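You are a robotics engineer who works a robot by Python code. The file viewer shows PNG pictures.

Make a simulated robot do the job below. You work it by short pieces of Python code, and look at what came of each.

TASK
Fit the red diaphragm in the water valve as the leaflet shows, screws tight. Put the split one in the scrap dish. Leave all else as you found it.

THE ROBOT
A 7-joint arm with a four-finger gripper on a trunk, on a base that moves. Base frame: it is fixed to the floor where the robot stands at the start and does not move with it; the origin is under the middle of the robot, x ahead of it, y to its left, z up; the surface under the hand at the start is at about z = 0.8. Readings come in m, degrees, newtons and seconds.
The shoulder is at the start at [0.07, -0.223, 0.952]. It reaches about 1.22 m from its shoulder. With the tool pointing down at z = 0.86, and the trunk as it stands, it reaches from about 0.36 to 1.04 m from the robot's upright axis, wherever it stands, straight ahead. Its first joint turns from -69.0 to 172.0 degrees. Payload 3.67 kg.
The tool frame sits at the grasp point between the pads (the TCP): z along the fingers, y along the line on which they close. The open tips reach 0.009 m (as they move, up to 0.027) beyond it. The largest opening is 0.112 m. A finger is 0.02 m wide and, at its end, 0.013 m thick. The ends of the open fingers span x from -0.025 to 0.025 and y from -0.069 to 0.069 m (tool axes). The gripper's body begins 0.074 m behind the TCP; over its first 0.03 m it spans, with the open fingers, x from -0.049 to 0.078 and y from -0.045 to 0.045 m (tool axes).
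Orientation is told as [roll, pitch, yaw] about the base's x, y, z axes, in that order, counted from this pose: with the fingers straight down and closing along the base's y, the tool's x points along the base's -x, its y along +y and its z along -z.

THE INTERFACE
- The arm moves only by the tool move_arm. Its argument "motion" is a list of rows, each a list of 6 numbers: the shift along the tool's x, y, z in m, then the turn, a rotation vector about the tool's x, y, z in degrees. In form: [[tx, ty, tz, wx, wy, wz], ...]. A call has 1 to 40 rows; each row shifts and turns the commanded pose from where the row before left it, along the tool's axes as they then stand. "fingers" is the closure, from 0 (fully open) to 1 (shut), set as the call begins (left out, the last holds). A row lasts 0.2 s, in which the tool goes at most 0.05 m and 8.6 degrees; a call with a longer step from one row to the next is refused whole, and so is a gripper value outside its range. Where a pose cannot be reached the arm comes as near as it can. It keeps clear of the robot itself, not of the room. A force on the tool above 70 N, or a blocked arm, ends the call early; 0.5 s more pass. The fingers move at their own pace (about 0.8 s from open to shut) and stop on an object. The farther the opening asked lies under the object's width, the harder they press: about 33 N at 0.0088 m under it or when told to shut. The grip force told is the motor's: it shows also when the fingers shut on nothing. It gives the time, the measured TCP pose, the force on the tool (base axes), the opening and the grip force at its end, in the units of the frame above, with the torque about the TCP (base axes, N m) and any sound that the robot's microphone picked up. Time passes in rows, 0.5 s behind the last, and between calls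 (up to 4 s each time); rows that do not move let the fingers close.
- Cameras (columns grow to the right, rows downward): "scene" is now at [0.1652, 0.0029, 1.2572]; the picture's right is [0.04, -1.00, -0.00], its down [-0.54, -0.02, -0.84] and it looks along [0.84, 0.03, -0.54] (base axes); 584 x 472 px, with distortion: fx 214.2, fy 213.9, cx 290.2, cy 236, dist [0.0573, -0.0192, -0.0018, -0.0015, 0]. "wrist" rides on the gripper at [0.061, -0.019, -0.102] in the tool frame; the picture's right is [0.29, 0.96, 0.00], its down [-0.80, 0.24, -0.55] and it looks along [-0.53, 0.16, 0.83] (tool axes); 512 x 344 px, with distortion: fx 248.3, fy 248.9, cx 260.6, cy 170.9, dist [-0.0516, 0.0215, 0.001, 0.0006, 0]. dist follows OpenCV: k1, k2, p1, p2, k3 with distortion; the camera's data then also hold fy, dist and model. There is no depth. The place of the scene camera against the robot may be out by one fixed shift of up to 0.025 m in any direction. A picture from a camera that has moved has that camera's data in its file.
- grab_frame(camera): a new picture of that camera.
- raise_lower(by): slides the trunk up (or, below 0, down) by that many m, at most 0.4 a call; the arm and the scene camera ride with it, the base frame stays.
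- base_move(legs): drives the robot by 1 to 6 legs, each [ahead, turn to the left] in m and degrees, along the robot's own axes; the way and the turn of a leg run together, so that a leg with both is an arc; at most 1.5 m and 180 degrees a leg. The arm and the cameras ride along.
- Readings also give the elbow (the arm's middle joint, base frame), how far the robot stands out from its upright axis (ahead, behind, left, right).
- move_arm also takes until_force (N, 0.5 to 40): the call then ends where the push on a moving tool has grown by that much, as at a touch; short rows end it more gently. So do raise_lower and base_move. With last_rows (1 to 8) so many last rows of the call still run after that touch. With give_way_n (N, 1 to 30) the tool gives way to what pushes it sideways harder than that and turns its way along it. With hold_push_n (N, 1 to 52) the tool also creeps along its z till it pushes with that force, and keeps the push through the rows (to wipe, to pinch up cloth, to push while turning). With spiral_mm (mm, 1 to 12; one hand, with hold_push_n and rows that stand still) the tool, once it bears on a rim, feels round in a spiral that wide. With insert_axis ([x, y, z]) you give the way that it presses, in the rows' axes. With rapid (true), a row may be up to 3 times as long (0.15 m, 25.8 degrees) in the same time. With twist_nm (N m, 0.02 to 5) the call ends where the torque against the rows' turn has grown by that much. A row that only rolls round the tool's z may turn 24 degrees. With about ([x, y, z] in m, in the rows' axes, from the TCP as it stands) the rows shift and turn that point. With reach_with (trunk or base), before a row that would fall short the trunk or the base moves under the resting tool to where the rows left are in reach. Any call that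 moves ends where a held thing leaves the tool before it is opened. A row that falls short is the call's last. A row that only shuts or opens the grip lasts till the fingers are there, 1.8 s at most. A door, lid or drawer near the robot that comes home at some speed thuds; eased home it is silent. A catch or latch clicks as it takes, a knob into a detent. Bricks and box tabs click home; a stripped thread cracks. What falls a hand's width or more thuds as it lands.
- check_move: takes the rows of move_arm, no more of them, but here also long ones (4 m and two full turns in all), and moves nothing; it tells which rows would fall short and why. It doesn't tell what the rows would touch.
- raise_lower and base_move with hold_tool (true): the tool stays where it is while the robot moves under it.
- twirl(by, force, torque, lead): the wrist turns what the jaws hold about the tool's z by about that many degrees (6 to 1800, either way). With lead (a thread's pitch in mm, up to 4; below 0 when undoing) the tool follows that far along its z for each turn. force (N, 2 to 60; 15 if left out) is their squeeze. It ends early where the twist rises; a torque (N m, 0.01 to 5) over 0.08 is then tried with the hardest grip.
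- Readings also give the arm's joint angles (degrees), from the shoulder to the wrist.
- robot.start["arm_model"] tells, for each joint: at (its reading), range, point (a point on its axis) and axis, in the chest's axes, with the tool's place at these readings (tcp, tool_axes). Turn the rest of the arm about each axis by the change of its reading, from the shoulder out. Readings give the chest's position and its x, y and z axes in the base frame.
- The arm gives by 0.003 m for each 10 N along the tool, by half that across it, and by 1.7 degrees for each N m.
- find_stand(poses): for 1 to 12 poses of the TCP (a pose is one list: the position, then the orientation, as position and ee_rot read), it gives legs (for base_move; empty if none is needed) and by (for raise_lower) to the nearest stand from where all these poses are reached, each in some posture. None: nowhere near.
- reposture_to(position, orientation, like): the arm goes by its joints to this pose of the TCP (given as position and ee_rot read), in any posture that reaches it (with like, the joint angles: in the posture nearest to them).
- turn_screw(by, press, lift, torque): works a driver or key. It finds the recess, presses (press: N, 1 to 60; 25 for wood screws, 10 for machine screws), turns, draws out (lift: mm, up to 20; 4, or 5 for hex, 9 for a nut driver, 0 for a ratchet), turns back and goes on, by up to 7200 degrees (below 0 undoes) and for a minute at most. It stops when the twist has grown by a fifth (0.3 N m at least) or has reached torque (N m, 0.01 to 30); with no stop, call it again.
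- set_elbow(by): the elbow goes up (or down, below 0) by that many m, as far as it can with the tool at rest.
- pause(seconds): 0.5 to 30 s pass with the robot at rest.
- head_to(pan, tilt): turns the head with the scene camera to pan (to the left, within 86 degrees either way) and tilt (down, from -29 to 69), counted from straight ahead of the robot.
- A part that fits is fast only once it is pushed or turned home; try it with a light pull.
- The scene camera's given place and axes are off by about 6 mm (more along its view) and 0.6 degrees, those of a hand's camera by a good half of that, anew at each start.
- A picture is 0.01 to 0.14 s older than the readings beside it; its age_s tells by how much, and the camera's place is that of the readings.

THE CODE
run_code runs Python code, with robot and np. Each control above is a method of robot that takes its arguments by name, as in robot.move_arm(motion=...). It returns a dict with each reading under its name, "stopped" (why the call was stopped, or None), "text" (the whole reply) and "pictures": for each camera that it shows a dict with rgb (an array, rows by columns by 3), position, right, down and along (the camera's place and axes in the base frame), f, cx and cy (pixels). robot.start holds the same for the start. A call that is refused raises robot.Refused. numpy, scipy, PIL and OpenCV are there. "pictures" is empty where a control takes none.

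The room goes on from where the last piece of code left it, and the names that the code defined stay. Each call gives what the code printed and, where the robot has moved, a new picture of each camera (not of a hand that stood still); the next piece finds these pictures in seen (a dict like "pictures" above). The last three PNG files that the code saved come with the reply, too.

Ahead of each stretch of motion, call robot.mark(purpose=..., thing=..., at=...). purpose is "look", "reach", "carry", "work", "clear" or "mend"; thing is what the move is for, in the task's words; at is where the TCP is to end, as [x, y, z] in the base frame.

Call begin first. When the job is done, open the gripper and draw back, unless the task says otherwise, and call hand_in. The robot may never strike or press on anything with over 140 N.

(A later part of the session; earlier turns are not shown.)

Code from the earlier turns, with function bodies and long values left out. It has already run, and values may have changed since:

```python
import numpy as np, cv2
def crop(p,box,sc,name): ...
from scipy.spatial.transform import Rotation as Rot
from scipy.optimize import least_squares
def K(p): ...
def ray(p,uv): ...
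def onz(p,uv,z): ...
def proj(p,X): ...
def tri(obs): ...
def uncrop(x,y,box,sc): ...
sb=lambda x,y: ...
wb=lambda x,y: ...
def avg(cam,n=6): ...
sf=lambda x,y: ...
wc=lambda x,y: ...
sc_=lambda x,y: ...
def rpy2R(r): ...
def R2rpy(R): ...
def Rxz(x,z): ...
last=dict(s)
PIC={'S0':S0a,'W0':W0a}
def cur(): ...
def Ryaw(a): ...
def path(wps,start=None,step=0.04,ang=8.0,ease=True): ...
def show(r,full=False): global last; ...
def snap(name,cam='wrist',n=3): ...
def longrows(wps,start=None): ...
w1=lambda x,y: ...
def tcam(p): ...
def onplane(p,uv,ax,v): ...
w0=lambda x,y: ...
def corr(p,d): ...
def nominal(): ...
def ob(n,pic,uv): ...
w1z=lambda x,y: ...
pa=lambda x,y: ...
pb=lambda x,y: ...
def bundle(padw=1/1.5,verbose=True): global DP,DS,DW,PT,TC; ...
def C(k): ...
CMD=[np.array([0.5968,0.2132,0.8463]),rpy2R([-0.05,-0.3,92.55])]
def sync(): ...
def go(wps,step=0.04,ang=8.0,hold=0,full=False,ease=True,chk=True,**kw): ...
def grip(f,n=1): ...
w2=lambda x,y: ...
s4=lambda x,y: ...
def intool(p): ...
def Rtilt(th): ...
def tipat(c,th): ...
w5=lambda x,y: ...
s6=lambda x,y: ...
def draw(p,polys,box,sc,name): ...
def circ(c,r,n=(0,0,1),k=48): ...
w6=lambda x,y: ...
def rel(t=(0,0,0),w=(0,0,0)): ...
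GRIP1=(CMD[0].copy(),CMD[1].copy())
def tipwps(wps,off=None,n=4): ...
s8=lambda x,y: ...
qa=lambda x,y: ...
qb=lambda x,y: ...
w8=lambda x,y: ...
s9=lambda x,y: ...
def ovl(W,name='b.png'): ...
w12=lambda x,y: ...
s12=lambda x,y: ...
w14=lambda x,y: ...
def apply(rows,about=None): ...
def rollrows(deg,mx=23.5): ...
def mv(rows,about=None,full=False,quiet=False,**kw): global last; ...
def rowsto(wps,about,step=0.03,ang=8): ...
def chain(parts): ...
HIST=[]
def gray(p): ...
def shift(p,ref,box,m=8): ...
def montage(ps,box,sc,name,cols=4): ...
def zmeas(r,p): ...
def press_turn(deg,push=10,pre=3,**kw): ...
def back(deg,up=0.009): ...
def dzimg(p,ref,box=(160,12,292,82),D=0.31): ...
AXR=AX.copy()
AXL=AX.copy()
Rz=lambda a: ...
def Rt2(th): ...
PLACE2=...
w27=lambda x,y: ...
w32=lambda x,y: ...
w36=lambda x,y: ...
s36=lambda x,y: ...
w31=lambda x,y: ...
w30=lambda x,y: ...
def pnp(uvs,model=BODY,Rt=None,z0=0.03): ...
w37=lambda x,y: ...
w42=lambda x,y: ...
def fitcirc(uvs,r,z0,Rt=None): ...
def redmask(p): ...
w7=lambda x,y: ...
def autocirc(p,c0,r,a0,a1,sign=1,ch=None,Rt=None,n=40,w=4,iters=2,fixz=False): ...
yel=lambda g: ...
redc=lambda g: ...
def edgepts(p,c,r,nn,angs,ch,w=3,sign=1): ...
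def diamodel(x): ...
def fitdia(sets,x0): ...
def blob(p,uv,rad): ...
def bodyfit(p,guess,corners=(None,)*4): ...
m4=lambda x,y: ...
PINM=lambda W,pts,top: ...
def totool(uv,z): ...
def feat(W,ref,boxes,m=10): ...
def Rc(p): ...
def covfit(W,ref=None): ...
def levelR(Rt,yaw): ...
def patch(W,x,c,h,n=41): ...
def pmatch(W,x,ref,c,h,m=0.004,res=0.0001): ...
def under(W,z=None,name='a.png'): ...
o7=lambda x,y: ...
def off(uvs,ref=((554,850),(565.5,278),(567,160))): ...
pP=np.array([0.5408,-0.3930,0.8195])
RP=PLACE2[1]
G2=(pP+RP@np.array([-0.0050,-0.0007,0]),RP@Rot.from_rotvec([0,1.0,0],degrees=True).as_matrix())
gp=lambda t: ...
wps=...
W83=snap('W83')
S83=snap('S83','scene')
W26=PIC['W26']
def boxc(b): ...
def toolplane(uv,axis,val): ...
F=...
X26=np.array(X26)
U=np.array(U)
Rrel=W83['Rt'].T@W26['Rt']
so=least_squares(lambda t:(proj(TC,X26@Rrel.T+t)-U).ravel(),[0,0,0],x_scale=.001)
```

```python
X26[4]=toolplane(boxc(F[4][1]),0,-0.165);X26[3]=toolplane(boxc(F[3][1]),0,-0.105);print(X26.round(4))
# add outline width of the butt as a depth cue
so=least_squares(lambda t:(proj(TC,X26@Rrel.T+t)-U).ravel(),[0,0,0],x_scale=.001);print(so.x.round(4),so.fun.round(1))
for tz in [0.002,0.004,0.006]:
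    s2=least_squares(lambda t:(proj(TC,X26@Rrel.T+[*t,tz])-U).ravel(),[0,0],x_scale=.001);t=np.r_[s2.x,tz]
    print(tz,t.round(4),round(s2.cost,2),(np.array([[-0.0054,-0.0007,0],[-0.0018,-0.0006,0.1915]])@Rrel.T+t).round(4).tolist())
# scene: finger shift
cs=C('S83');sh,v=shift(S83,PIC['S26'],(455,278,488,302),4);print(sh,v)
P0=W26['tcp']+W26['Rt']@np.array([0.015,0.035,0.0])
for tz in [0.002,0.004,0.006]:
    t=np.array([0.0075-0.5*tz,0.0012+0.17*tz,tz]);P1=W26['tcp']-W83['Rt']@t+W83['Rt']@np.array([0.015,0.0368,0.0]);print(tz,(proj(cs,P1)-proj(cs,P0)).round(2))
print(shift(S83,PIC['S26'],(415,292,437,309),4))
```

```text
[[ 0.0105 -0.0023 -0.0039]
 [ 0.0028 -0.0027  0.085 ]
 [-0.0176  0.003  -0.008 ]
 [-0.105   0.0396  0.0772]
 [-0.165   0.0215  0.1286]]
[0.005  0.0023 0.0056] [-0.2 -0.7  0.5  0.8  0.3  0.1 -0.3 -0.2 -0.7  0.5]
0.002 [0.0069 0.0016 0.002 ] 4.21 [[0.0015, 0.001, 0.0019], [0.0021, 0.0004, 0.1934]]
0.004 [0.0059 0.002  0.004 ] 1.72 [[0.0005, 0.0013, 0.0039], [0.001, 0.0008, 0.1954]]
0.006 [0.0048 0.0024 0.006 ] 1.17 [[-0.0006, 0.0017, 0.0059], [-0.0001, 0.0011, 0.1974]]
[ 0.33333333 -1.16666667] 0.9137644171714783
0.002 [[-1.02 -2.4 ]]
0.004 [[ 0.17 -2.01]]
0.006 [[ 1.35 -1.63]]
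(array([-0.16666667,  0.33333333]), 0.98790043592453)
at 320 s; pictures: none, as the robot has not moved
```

```python
r=go([rel((0.0,0.0010,0.0040),(0.15,0,0))],step=0.002,hold=1)
W84=snap('W84')
U=np.array([boxc(b)+shift(W84,W26,b,18)[0] for n,b,_,_ in F]);Rrel=W84['Rt'].T@W26['Rt']
so=least_squares(lambda t:(proj(TC,X26@Rrel.T+t)-U).ravel(),[0,0,0],x_scale=.001);print(so.x.round(4),so.fun.round(1))
ax=(np.array([[-0.0054,-0.0007,0],[-0.0018,-0.0006,0.1915]])@Rrel.T+so.x);print(ax.round(4))
if np.abs(ax[:,:2]).max()<0.0013 and abs(last['ft_force'][1])<2:
    grip(1.0,2);GRIP2=(CMD[0].copy(),CMD[1].copy(),last['position'])
W85=snap('W85');ovl(W85,'a.png')
```

```text
{'t': 320.8, 'position': [0.545, -0.3939, 0.8193], 'ee_rot': [86.3, 0.1, 3.9], 'ft_force': [-0.3, 0.3, 0.0], 'torque': [-0.02, 0.02, 0.0], 'opening': 0.0479, 'gripper_force': 0.0, 'joint angles': [143.9, 89.3, 22.3, 109.7, -4.1, -73.0, -12.5], 'elbow': [0.1091, -0.7418, 0.944]} {'stopped': None, "joints allow a turn about the tool's z of": [250.0, -160.0]}
  err mm [-0.9 -0.2 -0.6] deg [ 0.   0.  -0.1]
[ 0.0042  0.0004 -0.0007] [-0.1 -0.3  0.1  0.3  0.4 -0.  -0.4 -0.2 -0.5  0.5]
[[-0.0012 -0.0003 -0.0007]
 [-0.0006 -0.0008  0.1908]]
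{'t': 322.0, 'position': [0.5454, -0.3936, 0.8191], 'ee_rot': [86.1, 0.2, 3.9], 'ft_force': [0.0, -0.1, 1.3], 'torque': [0.01, -0.03, -0.04], 'opening': 0.032, 'gripper_force': 33.0, 'joint angles': [143.9, 89.2, 22.3, 109.7, -4.2, -72.9, -12.4], 'elbow': [0.1087, -0.7458, 0.9473]} {'stopped': None, 'mean force': [-0.2, -0.32, -0.09], "joints allow a turn about the tool's z of": [250.0, -160.0]}
at 322 s; pictures: scene, wrist, a.png
```

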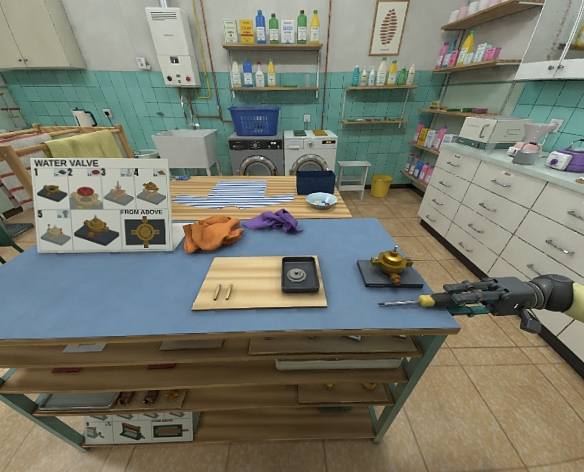

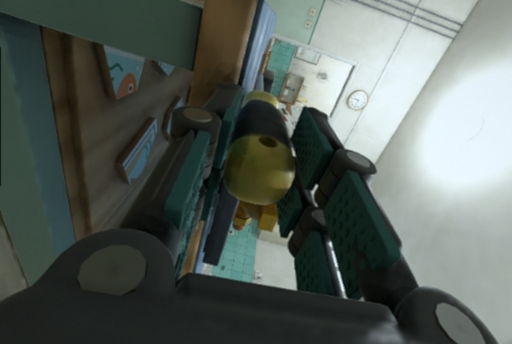

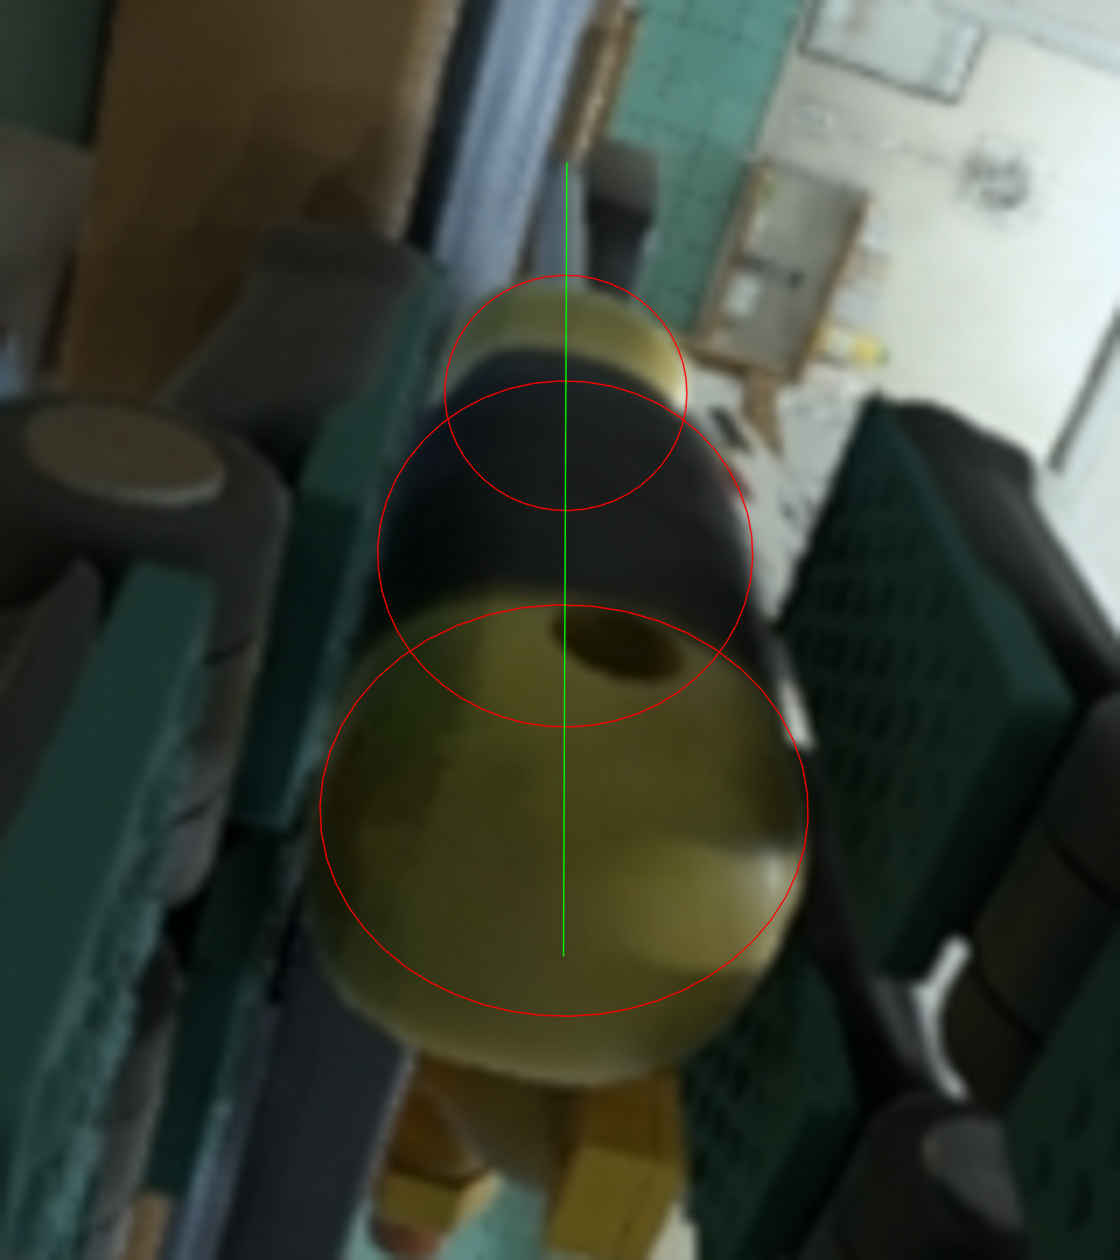

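```python
TIP=np.array([0,0,0.191])
robot.mark(purpose='carry',thing='screwdriver to the left screw',at=[0.642,-0.219,1.062])
t0=CMD[0]+CMD[1]@TIP;print(t0)
r=go(tipwps([(t0+[0,-0.003,0.016],None),([0.540,-0.205,0.85],Rt2(55)),([0.585,-0.212,0.885],Rt2(15)),([0.6420,-0.2185,0.8735],Ryaw(3))]),hold=2,full=True)
W86=snap('W86',n=5);S86=snap('S86','scene',6);ovl(W86,'a.png');crop(W86,(225,45,295,105),16,'b.png');crop(S86,(360,235,425,280),16,'c.png')
```

```text
[ 0.53256042 -0.20358781  0.80737159]
t: 325.1
position: [0.6425, -0.2174, 1.0641]
ee_rot: [0.1, -0.1, 2.9]
ft_force: [-0.6, 0.1, 0.1]
mean force: [0.66, 0.42, -0.69]
torque: [0.01, -0.03, 0.0]
opening: 0.032
gripper_force: 32.8
joint angles: [151.1, 41.2, 48.3, 105.6, -48.2, -85.7, 43.2]
elbow: [0.2901, -0.5465, 1.295]
joints allow a turn about the tool's z of: [160.0, -230.0]
trunk travel left (down, up): [-0.396, 0.444]
robot x, y, heading: [-0.0006, -0.0013, -0.3]
stands out: [0.699, 0.28, 0.3, 0.642]
chest position: [0.0002, -0.0013, 0.9484]
chest axes: [[1.0, -0.0001, 0.0001], [0.0001, 1.0, 0.0007], [-0.0001, -0.0007, 1.0]]
head pan, tilt: [2.2, 32.9]
  err mm [ 0.5  1.1 -0.4] deg [ 0.1 -0.1 -0.1]
at 325 s; pictures: scene, wrist, a.png, b.png, c.png
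```

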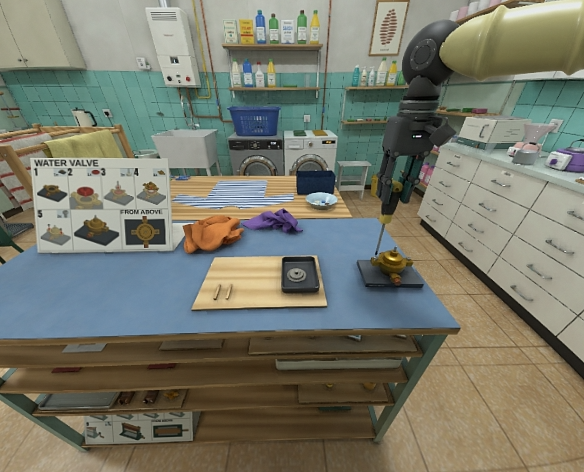

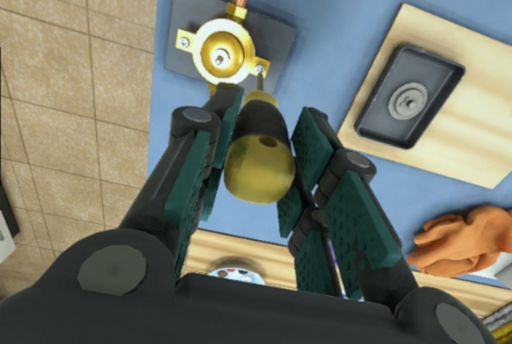

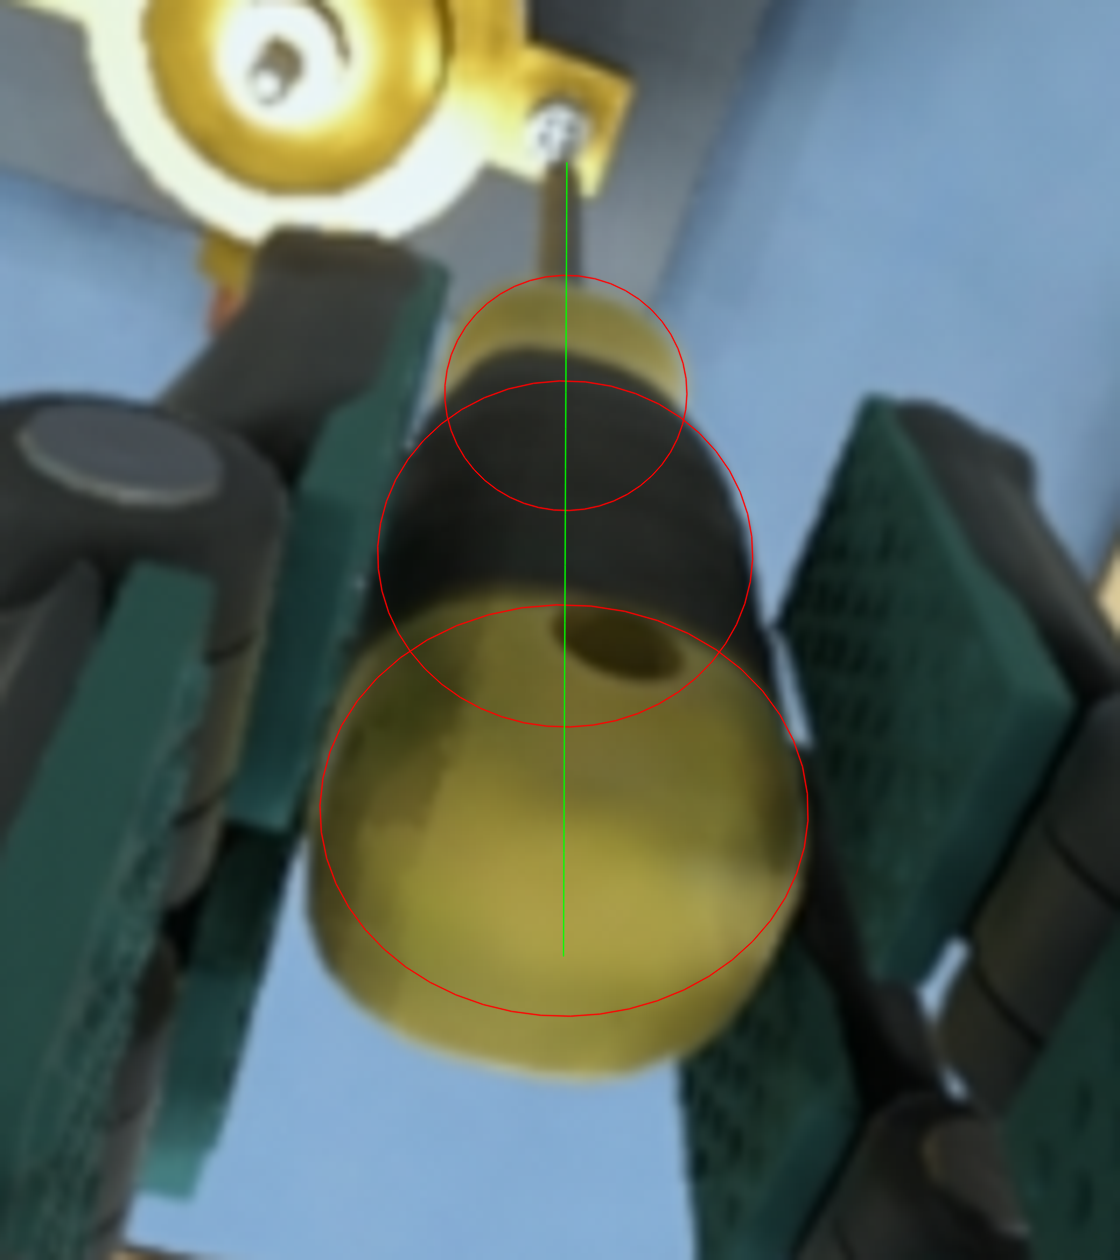

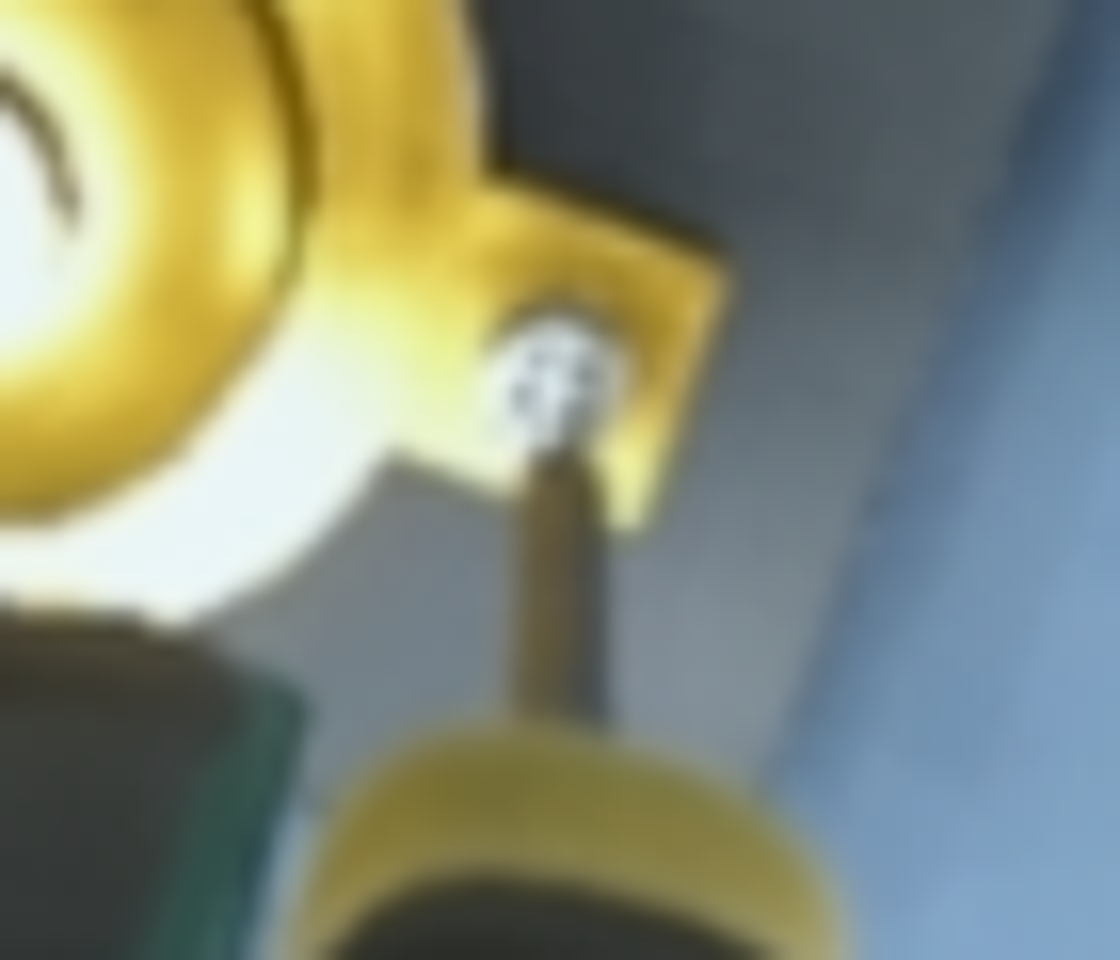

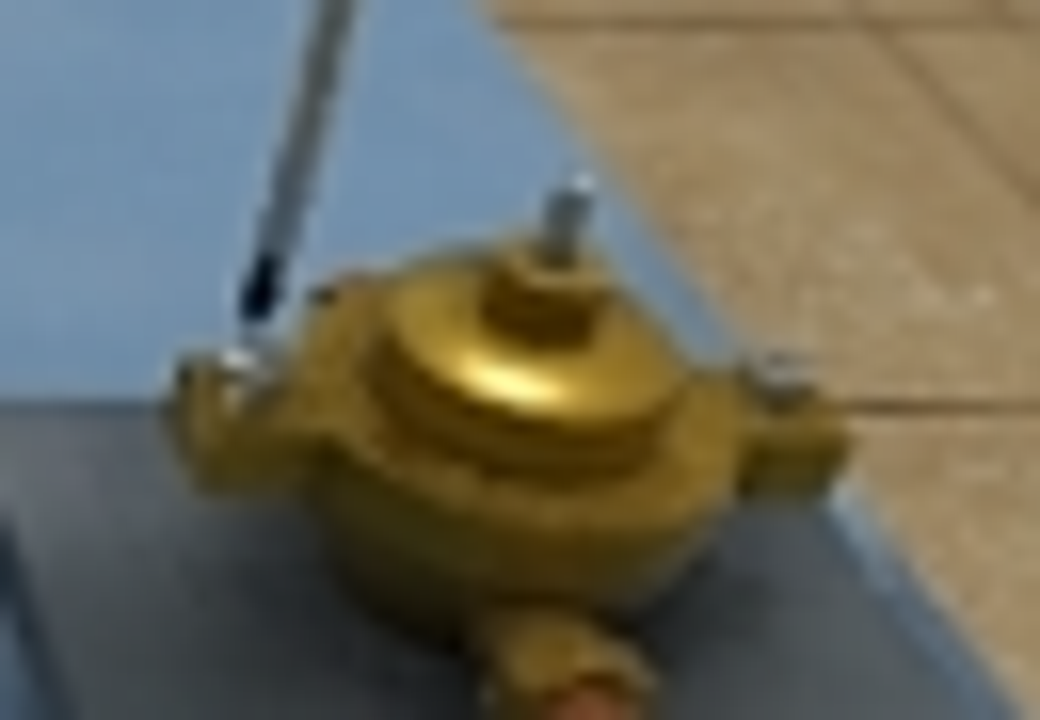

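```python
c16=lambda x,y:uncrop(x,y,(225,45),16)
print('screw',totool(np.array(c16(555,381)),0.1982).round(4),'tip',totool(np.array(c16(561,435)),0.191).round(4))
print('shaft dir: collar',off([(556,870),(562,283),(561,165)]))
s=W86['Rt']@totool(np.array(c16(555,381)),0.1982)
print('screw base by cam',(C('W86')['position']-W86['Rt']@TC['position']+s).round(4),'by reading',(W86['tcp']+s).round(4),'by cmd',(CMD[0]+s).round(4),AXL,AXR)
montage([PIC['W22'],W86,PIC['W23'],PIC['WL0']],(235,55,285,100),9,'a.png',4)
```

```text
screw [ 0.0028 -0.0024  0.1982] tip [ 0.0009 -0.0013  0.191 ]
shaft dir: collar [[-0.0015  0.0006]
 [-0.0006 -0.0002]
 [-0.001  -0.0007]]
screw base by cam [ 0.639  -0.2189  0.8663] by reading [ 0.6401 -0.2195  0.8659] by cmd [ 0.6396 -0.2206  0.8663] [ 0.6425 -0.2189] [ 0.6429 -0.3048]
at 325 s; pictures: a.png
```

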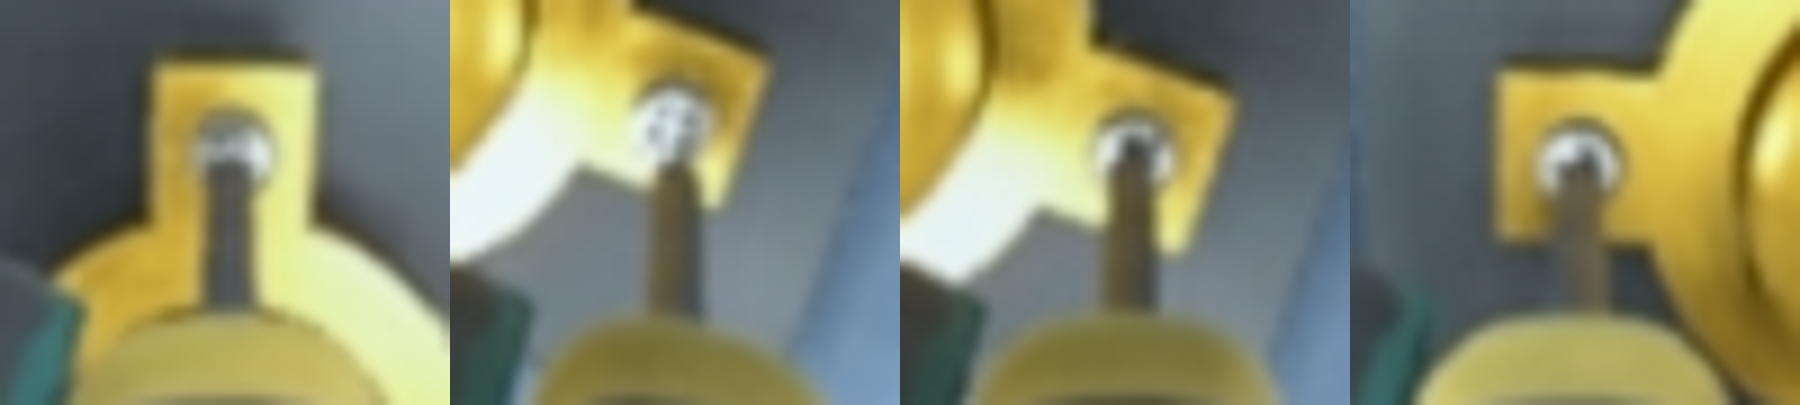

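```python
r=go([rel((0.0021,-0.0013,0.005))],step=0.003,hold=2)
W87=snap('W87',n=5);S87=snap('S87','scene',6);crop(W87,(225,45,295,105),16,'b.png');crop(S87,(360,235,425,280),16,'c.png')
sh,v=shift(W87,W86,(252,54,274,68));print(sh,v)
uv=np.array(c16(555,381))+sh;print('screw',totool(uv,W87['tcp'][2]-0.866).round(4))
montage([PIC['W22'],W87,PIC['W23'],PIC['WL0']],(235,55,285,100),9,'a.png',4)
```

```text
{'t': 326.2, 'position': [0.6399, -0.2186, 1.0582], 'ee_rot': [-0.4, -0.1, 2.8], 'ft_force': [-0.6, -0.2, -1.1], 'torque': [0.01, 0.01, 0.01], 'opening': 0.032, 'gripper_force': 32.6, 'joint angles': [151.3, 41.3, 48.0, 106.4, -48.6, -85.4, 43.5], 'elbow': [0.2898, -0.5477, 1.2957]} {'stopped': None, 'mean force': [-0.17, -0.25, -0.58], "joints allow a turn about the tool's z of": [160.0, -230.0]}
  err mm [-0.1  1.3 -1.3] deg [-0.4 -0.1 -0.2]
[1. 4.] 0.9626310467720032
screw [ 0.0002 -0.0004  0.1922]
at 326 s; pictures: scene, wrist, b.png, c.png, a.png
```

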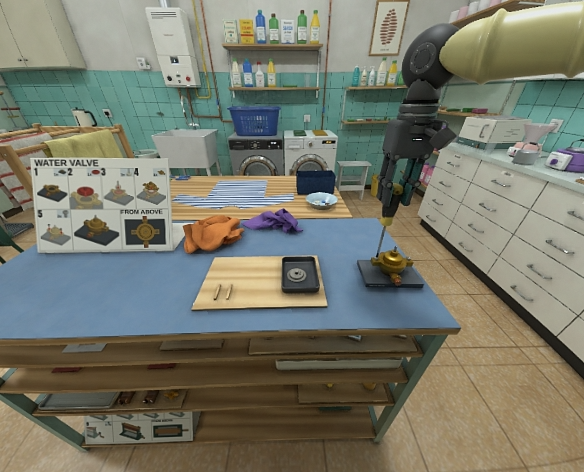

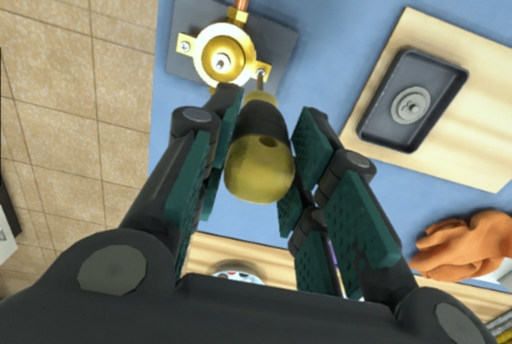

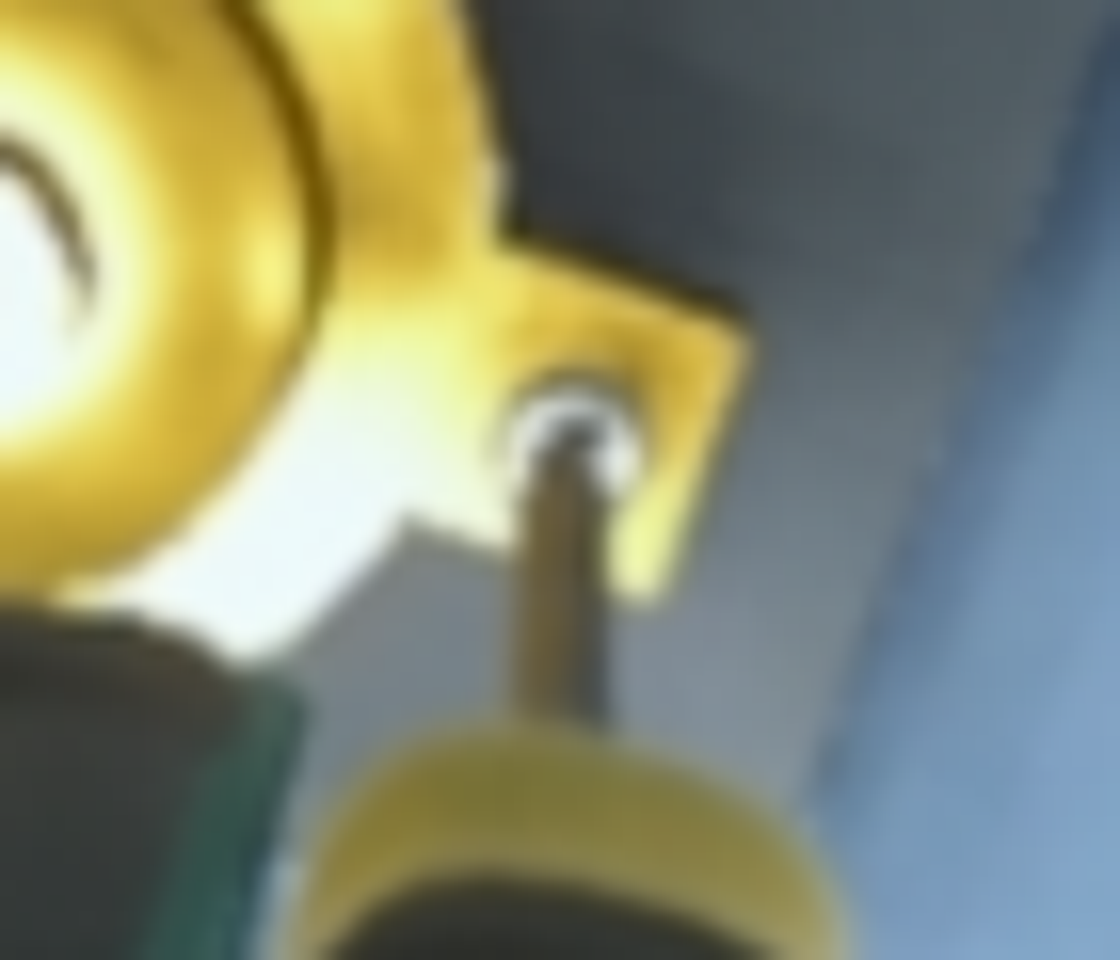

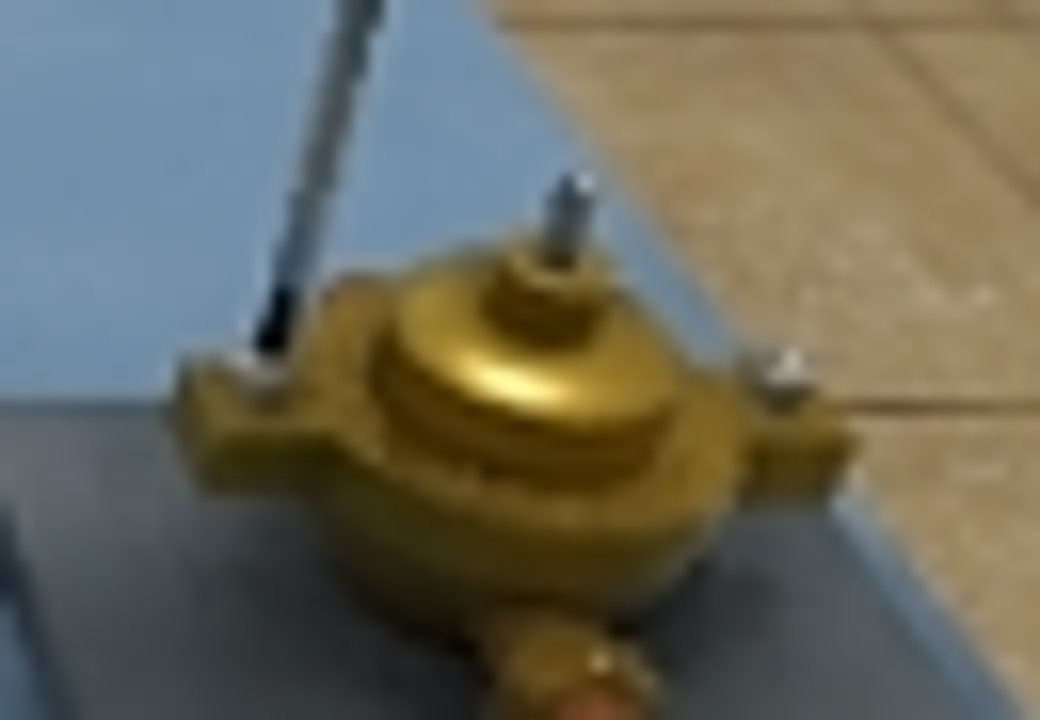

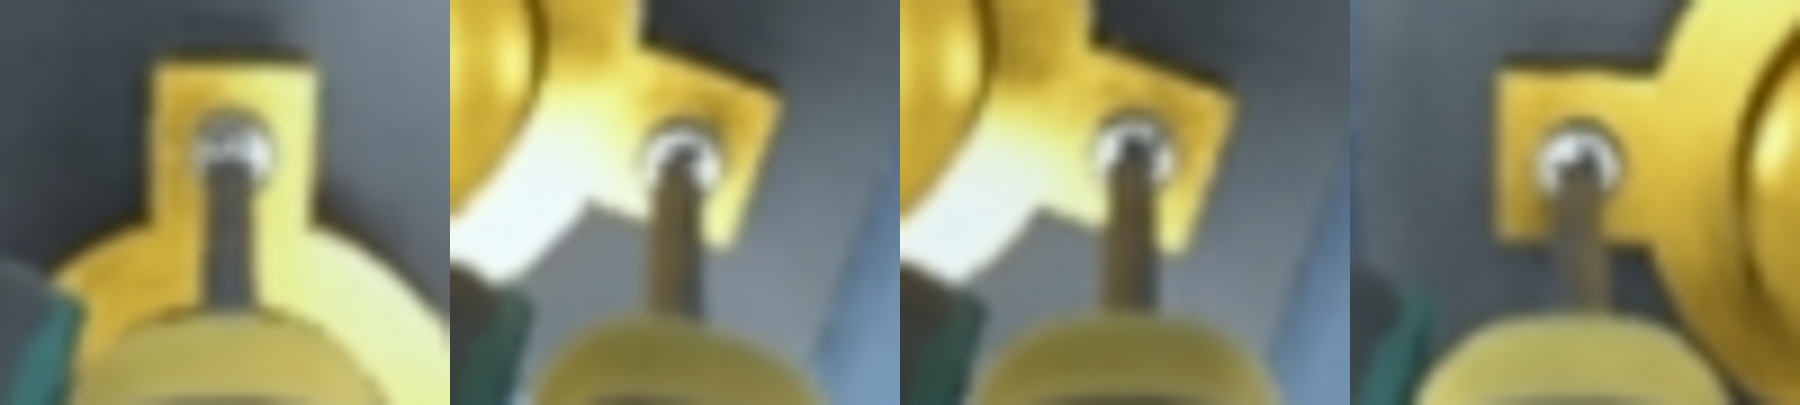

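```python
AX=np.array([0.6403,-0.2193])
robot.mark(purpose='work',thing='left screw of the water valve',at=[0.641,-0.219,1.051])
def pturn(rows,push=10,pre=3,post=1,**kw):
    first=[[*(CMD[1].T@np.array([*(AX-CMD[0][:2]),0]))[:2],0.002,0,0,0]]
    r=mv(first+[[0]*6]*pre+rows+[[0]*6]*post,hold_push_n=push,quiet=True,**kw)
    p=avg('wrist',3);p['tcp'],p['Rt']=cur();z=zmeas(r,p);CMD[0][2]=z-0.0003*max(r['ft_force'][2],0)-0.0005
    sh,v=shift(p,W86,(245,88,275,108))
    print(f"t {r['t']} z {z:.4f} xy {r['position'][:2]} rot {r['ee_rot']} F {r['ft_force']} T {r['torque']} open {r['opening']} collar {sh.round(1)} {v:.2f}",r['stopped'],{k:r[k] for k in r if 'sound' in k or 'heard' in k})
    HIST.append((z,p,r));return z,sh,r
z,sh,r=pturn([[0,0,0,0,0,12]]*9,push=10,pre=4,twist_nm=0.3)
print(r['text'])
WT0=HIST[-1][1];ovl(WT0,'a.png');montage([PIC['W22'],WT0],(225,45,295,105),12,'b.png',4)
```

```text
t 329.6 z 1.0558 xy [0.6403, -0.2172] rot [0.4, 0.0, -105.1] F [0.7, -0.3, 10.0] T [0.02, -0.11, -0.01] open 0.032 collar [-0.3  0.3] 0.94 None {}
t: 329.6
position: [0.6403, -0.2172, 1.0554]
ee_rot: [0.4, 0.0, -105.1]
ft_force: [0.7, -0.3, 10.0]
torque: [0.02, -0.11, -0.01]
opening: 0.032
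gripper_force: 33.2
joint angles: [166.5, 21.7, 20.0, 106.6, -26.8, -69.1, 131.2]
elbow: [0.2178, -0.4035, 1.415]
joints allow a turn about the tool's z of: [50.0, -340.0]
trunk travel left (down, up): [-0.396, 0.444]
robot x, y, heading: [-0.0006, -0.0013, -0.3]
stands out: [0.7, 0.28, 0.3, 0.49]
chest position: [0.0, -0.0011, 0.9484]
chest axes: [[1.0, 0.0, 0.0003], [0.0, 1.0, 0.0004], [-0.0003, -0.0004, 1.0]]
head pan, tilt: [2.2, 32.9]
at 330 s; pictures: scene, wrist, a.png, b.png
```

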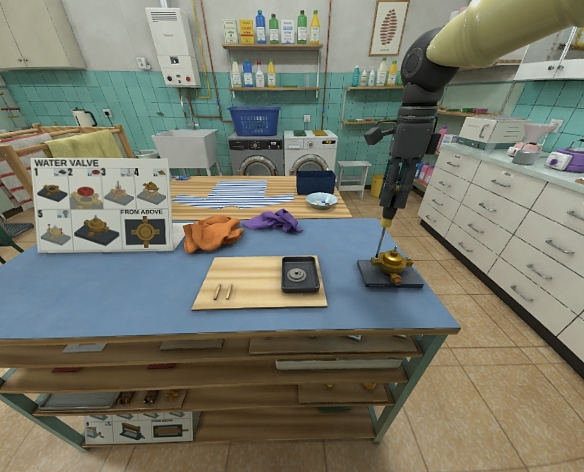

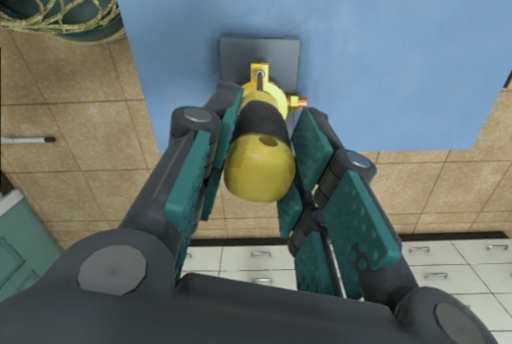

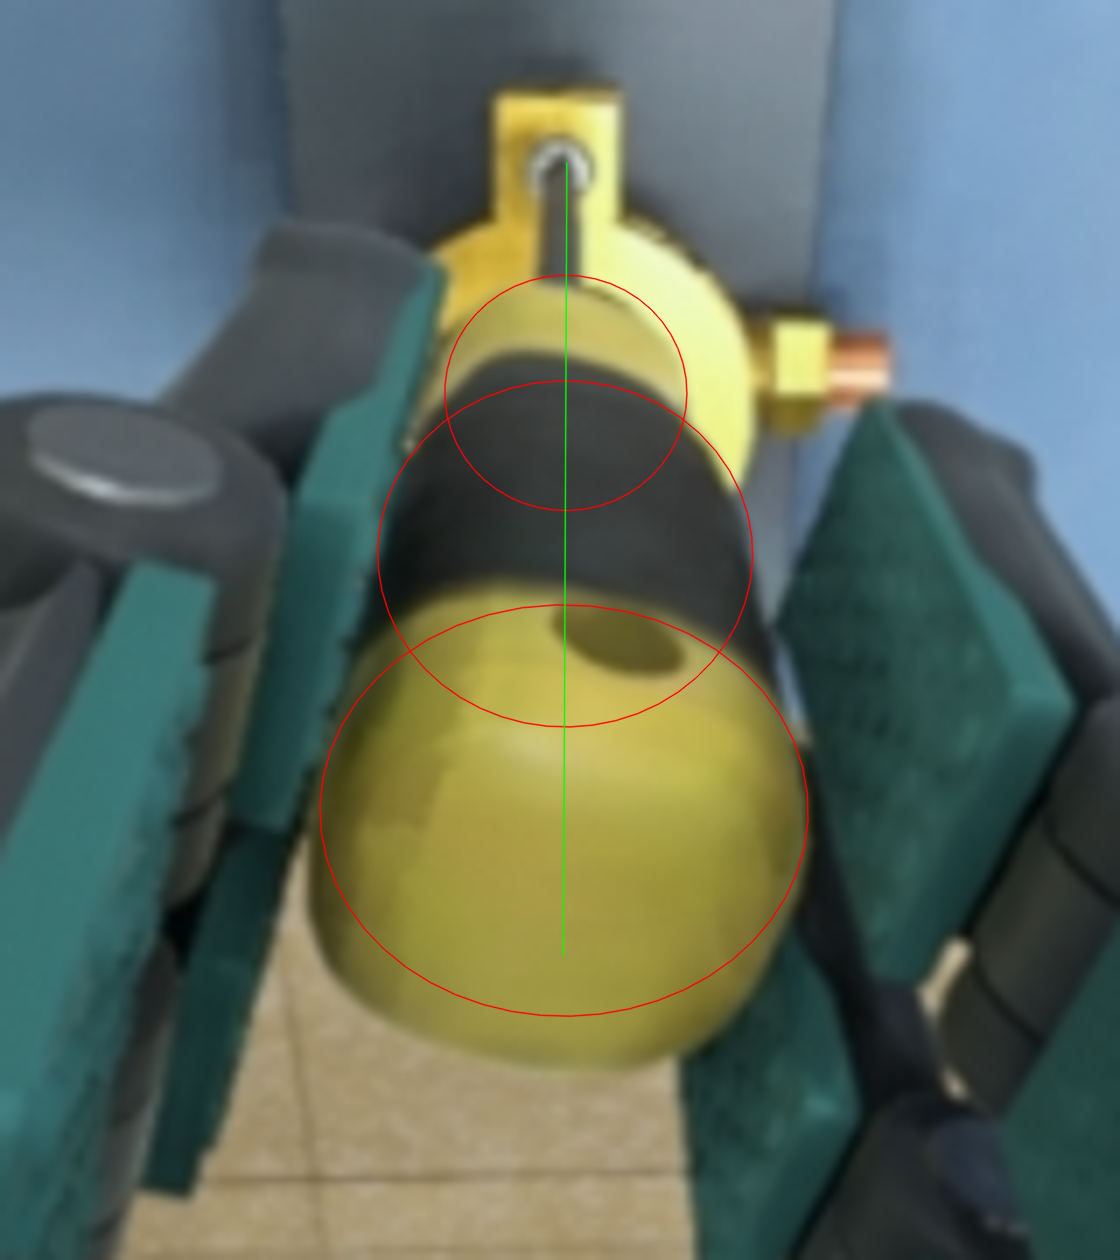

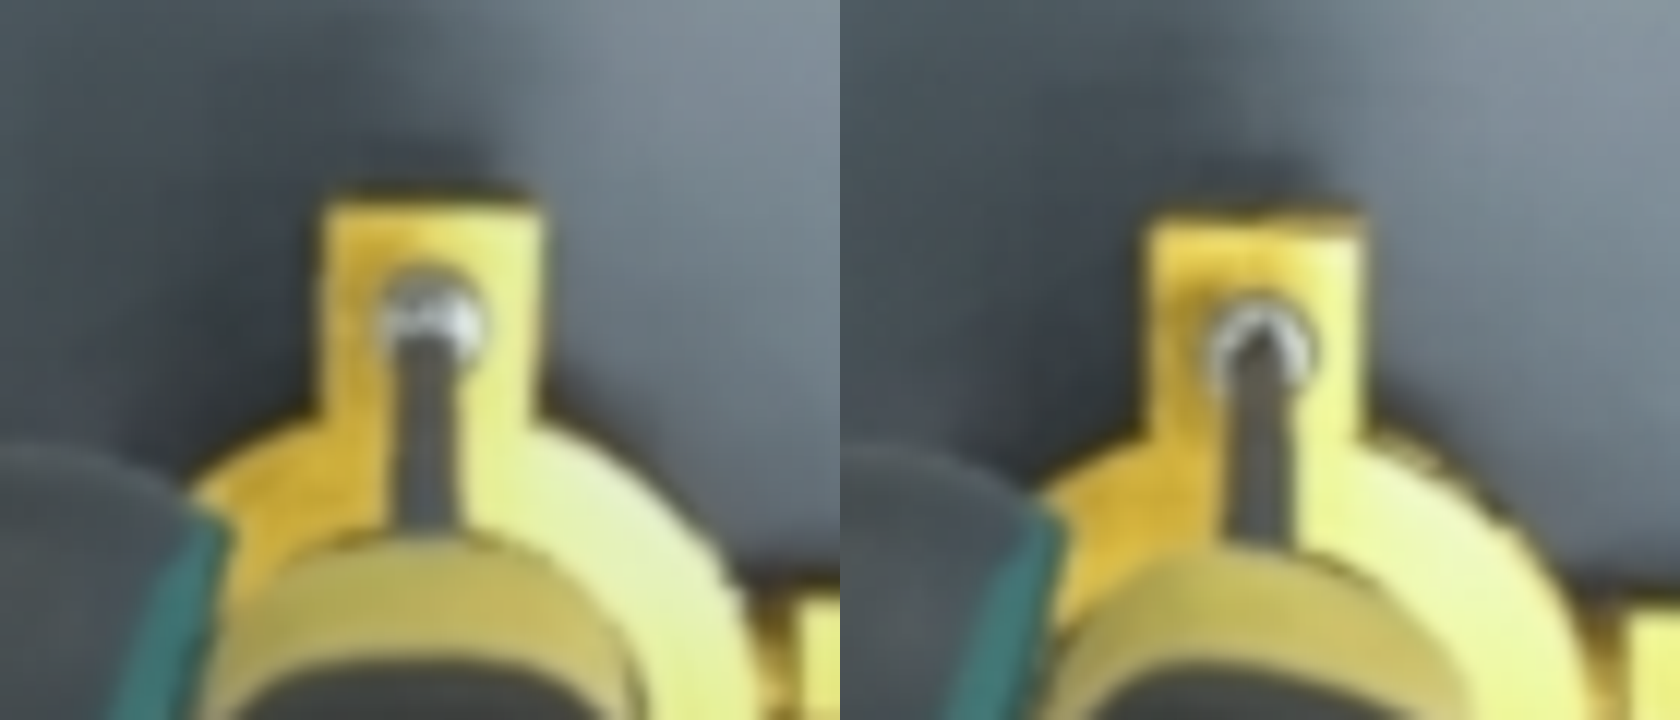

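```python
AX=np.array([0.6405,-0.2197]);ups=[];n0=len(HIST)
BX=(212,28,308,84)
for i in range(3):
    ups.append(back(-270))
    z,sh,r=pturn(rollrows(270),push=10,pre=2,twist_nm=0.3);print('   sink by picture',round(float(dzimg(HIST[-1][1],WT0,box=BX,D=0.33)),2))
    if np.abs(sh).max()>2.5 or r['stopped'] or z<1.0515: break
montage([h[1] for h in HIST[n0:]]+ups,(235,55,285,100),9,'a.png',len(ups))
```

```text
t 338.0 z 1.0546 xy [0.6398, -0.2182] rot [0.3, 0.3, -105.2] F [1.5, 0.1, 8.0] T [0.01, -0.28, -0.02] open 0.032 collar [-0.5  0.3] 0.94 None {}
   sink by picture -1.94
t 346.8 z 1.0560 xy [0.6406, -0.2183] rot [0.2, 0.1, -105.2] F [1.4, 0.5, 9.8] T [0.08, -0.12, 0.05] open 0.032 collar [-1.2  0.8] 0.89 None {}
   sink by picture -0.57
t 355.4 z 1.0554 xy [0.6409, -0.2176] rot [0.2, 0.1, -105.3] F [0.9, 0.5, 9.9] T [0.0, -0.15, 0.01] open 0.032 collar [-1.3  1. ] 0.88 None {}
   sink by picture -1.98
at 355 s; pictures: scene, wrist, a.png
```

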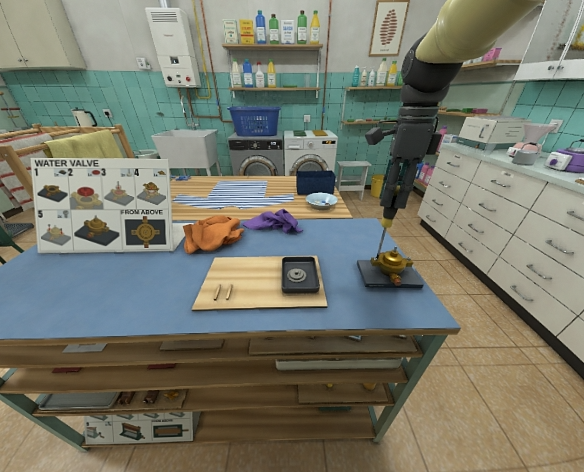

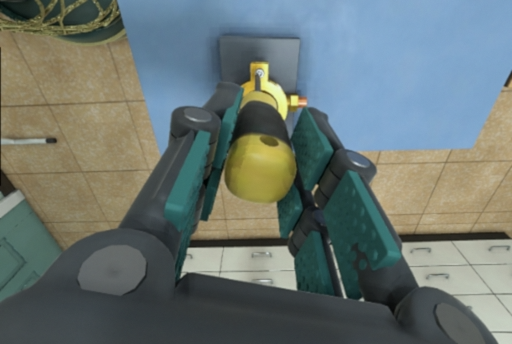

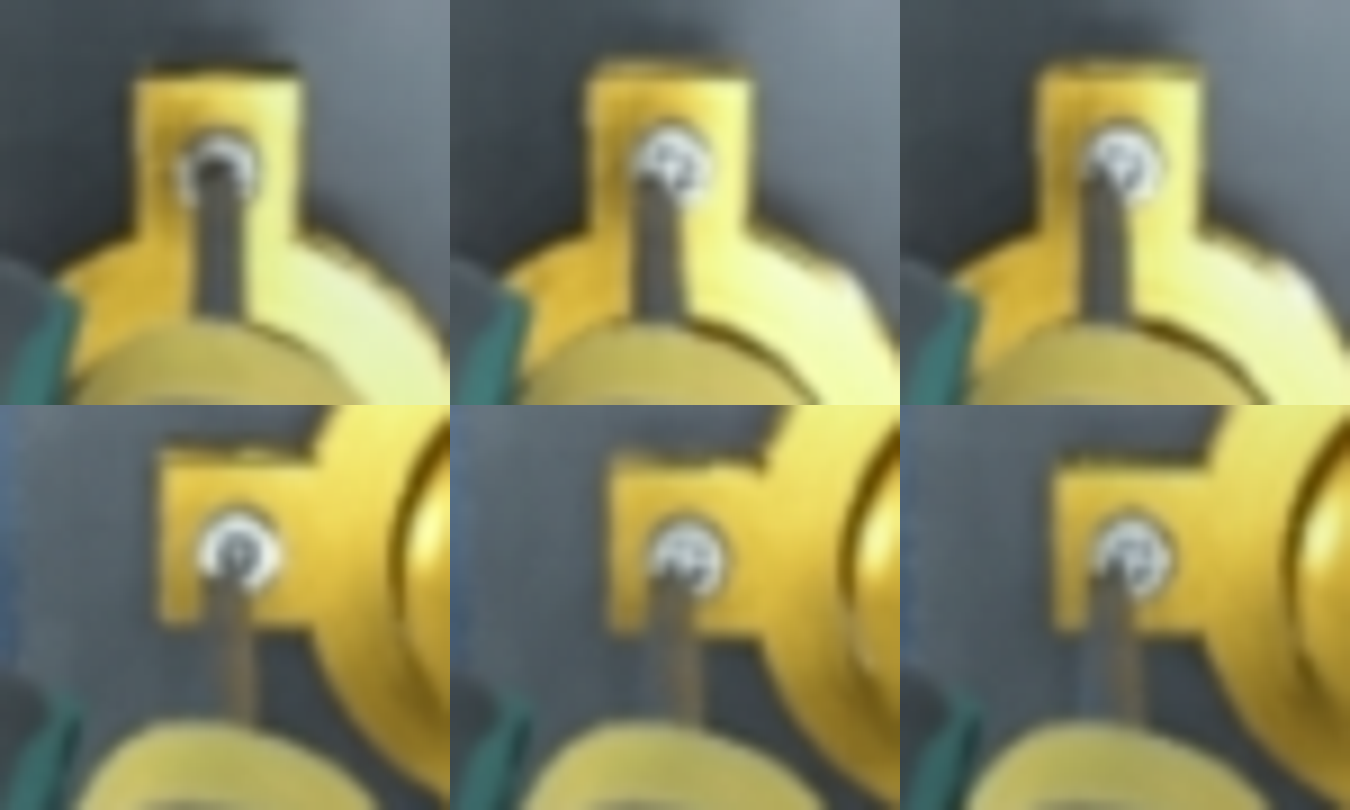

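```python
robot.mark(purpose='mend',thing='screwdriver bit back into the left screw',at=[0.641,-0.220,1.054])
U0=ups[0];U1=ups[1]
W88=back(-270,up=0.007)
print(last['position'],last['ee_rot'],shift(W88,W86,(245,88,275,108)))
montage([U0,U1,W88],(243,60,279,96),16,'a.png',3);ovl(W88,'b.png')
for p in (U0,U1,W88): print(p['tcp'],shift(p,W86,(245,88,275,108)),shift(p,W86,(256,136,282,152)))
```

```text
[0.6396, -0.2184, 1.0574] [0.0, 0.0, 164.6] (array([-0.83333333,  2.5       ]), 0.6782289147377014)
[ 0.6406 -0.2168  1.0607] (array([0.33333333, 1.66666667]), 0.6855220198631287) (array([-0.5       , -0.33333333]), 0.9600028991699219)
[ 0.6407 -0.2175  1.0576] (array([0.16666667, 1.66666667]), 0.6843236088752747) (array([-0.33333333, -0.33333333]), 0.9589387774467468)
[ 0.6396 -0.2184  1.0574] (array([-0.83333333,  2.5       ]), 0.6782289147377014) (array([ 0.33333333, -1.        ]), 0.9527182579040527)
at 359 s; pictures: scene, wrist, a.png, b.png
```

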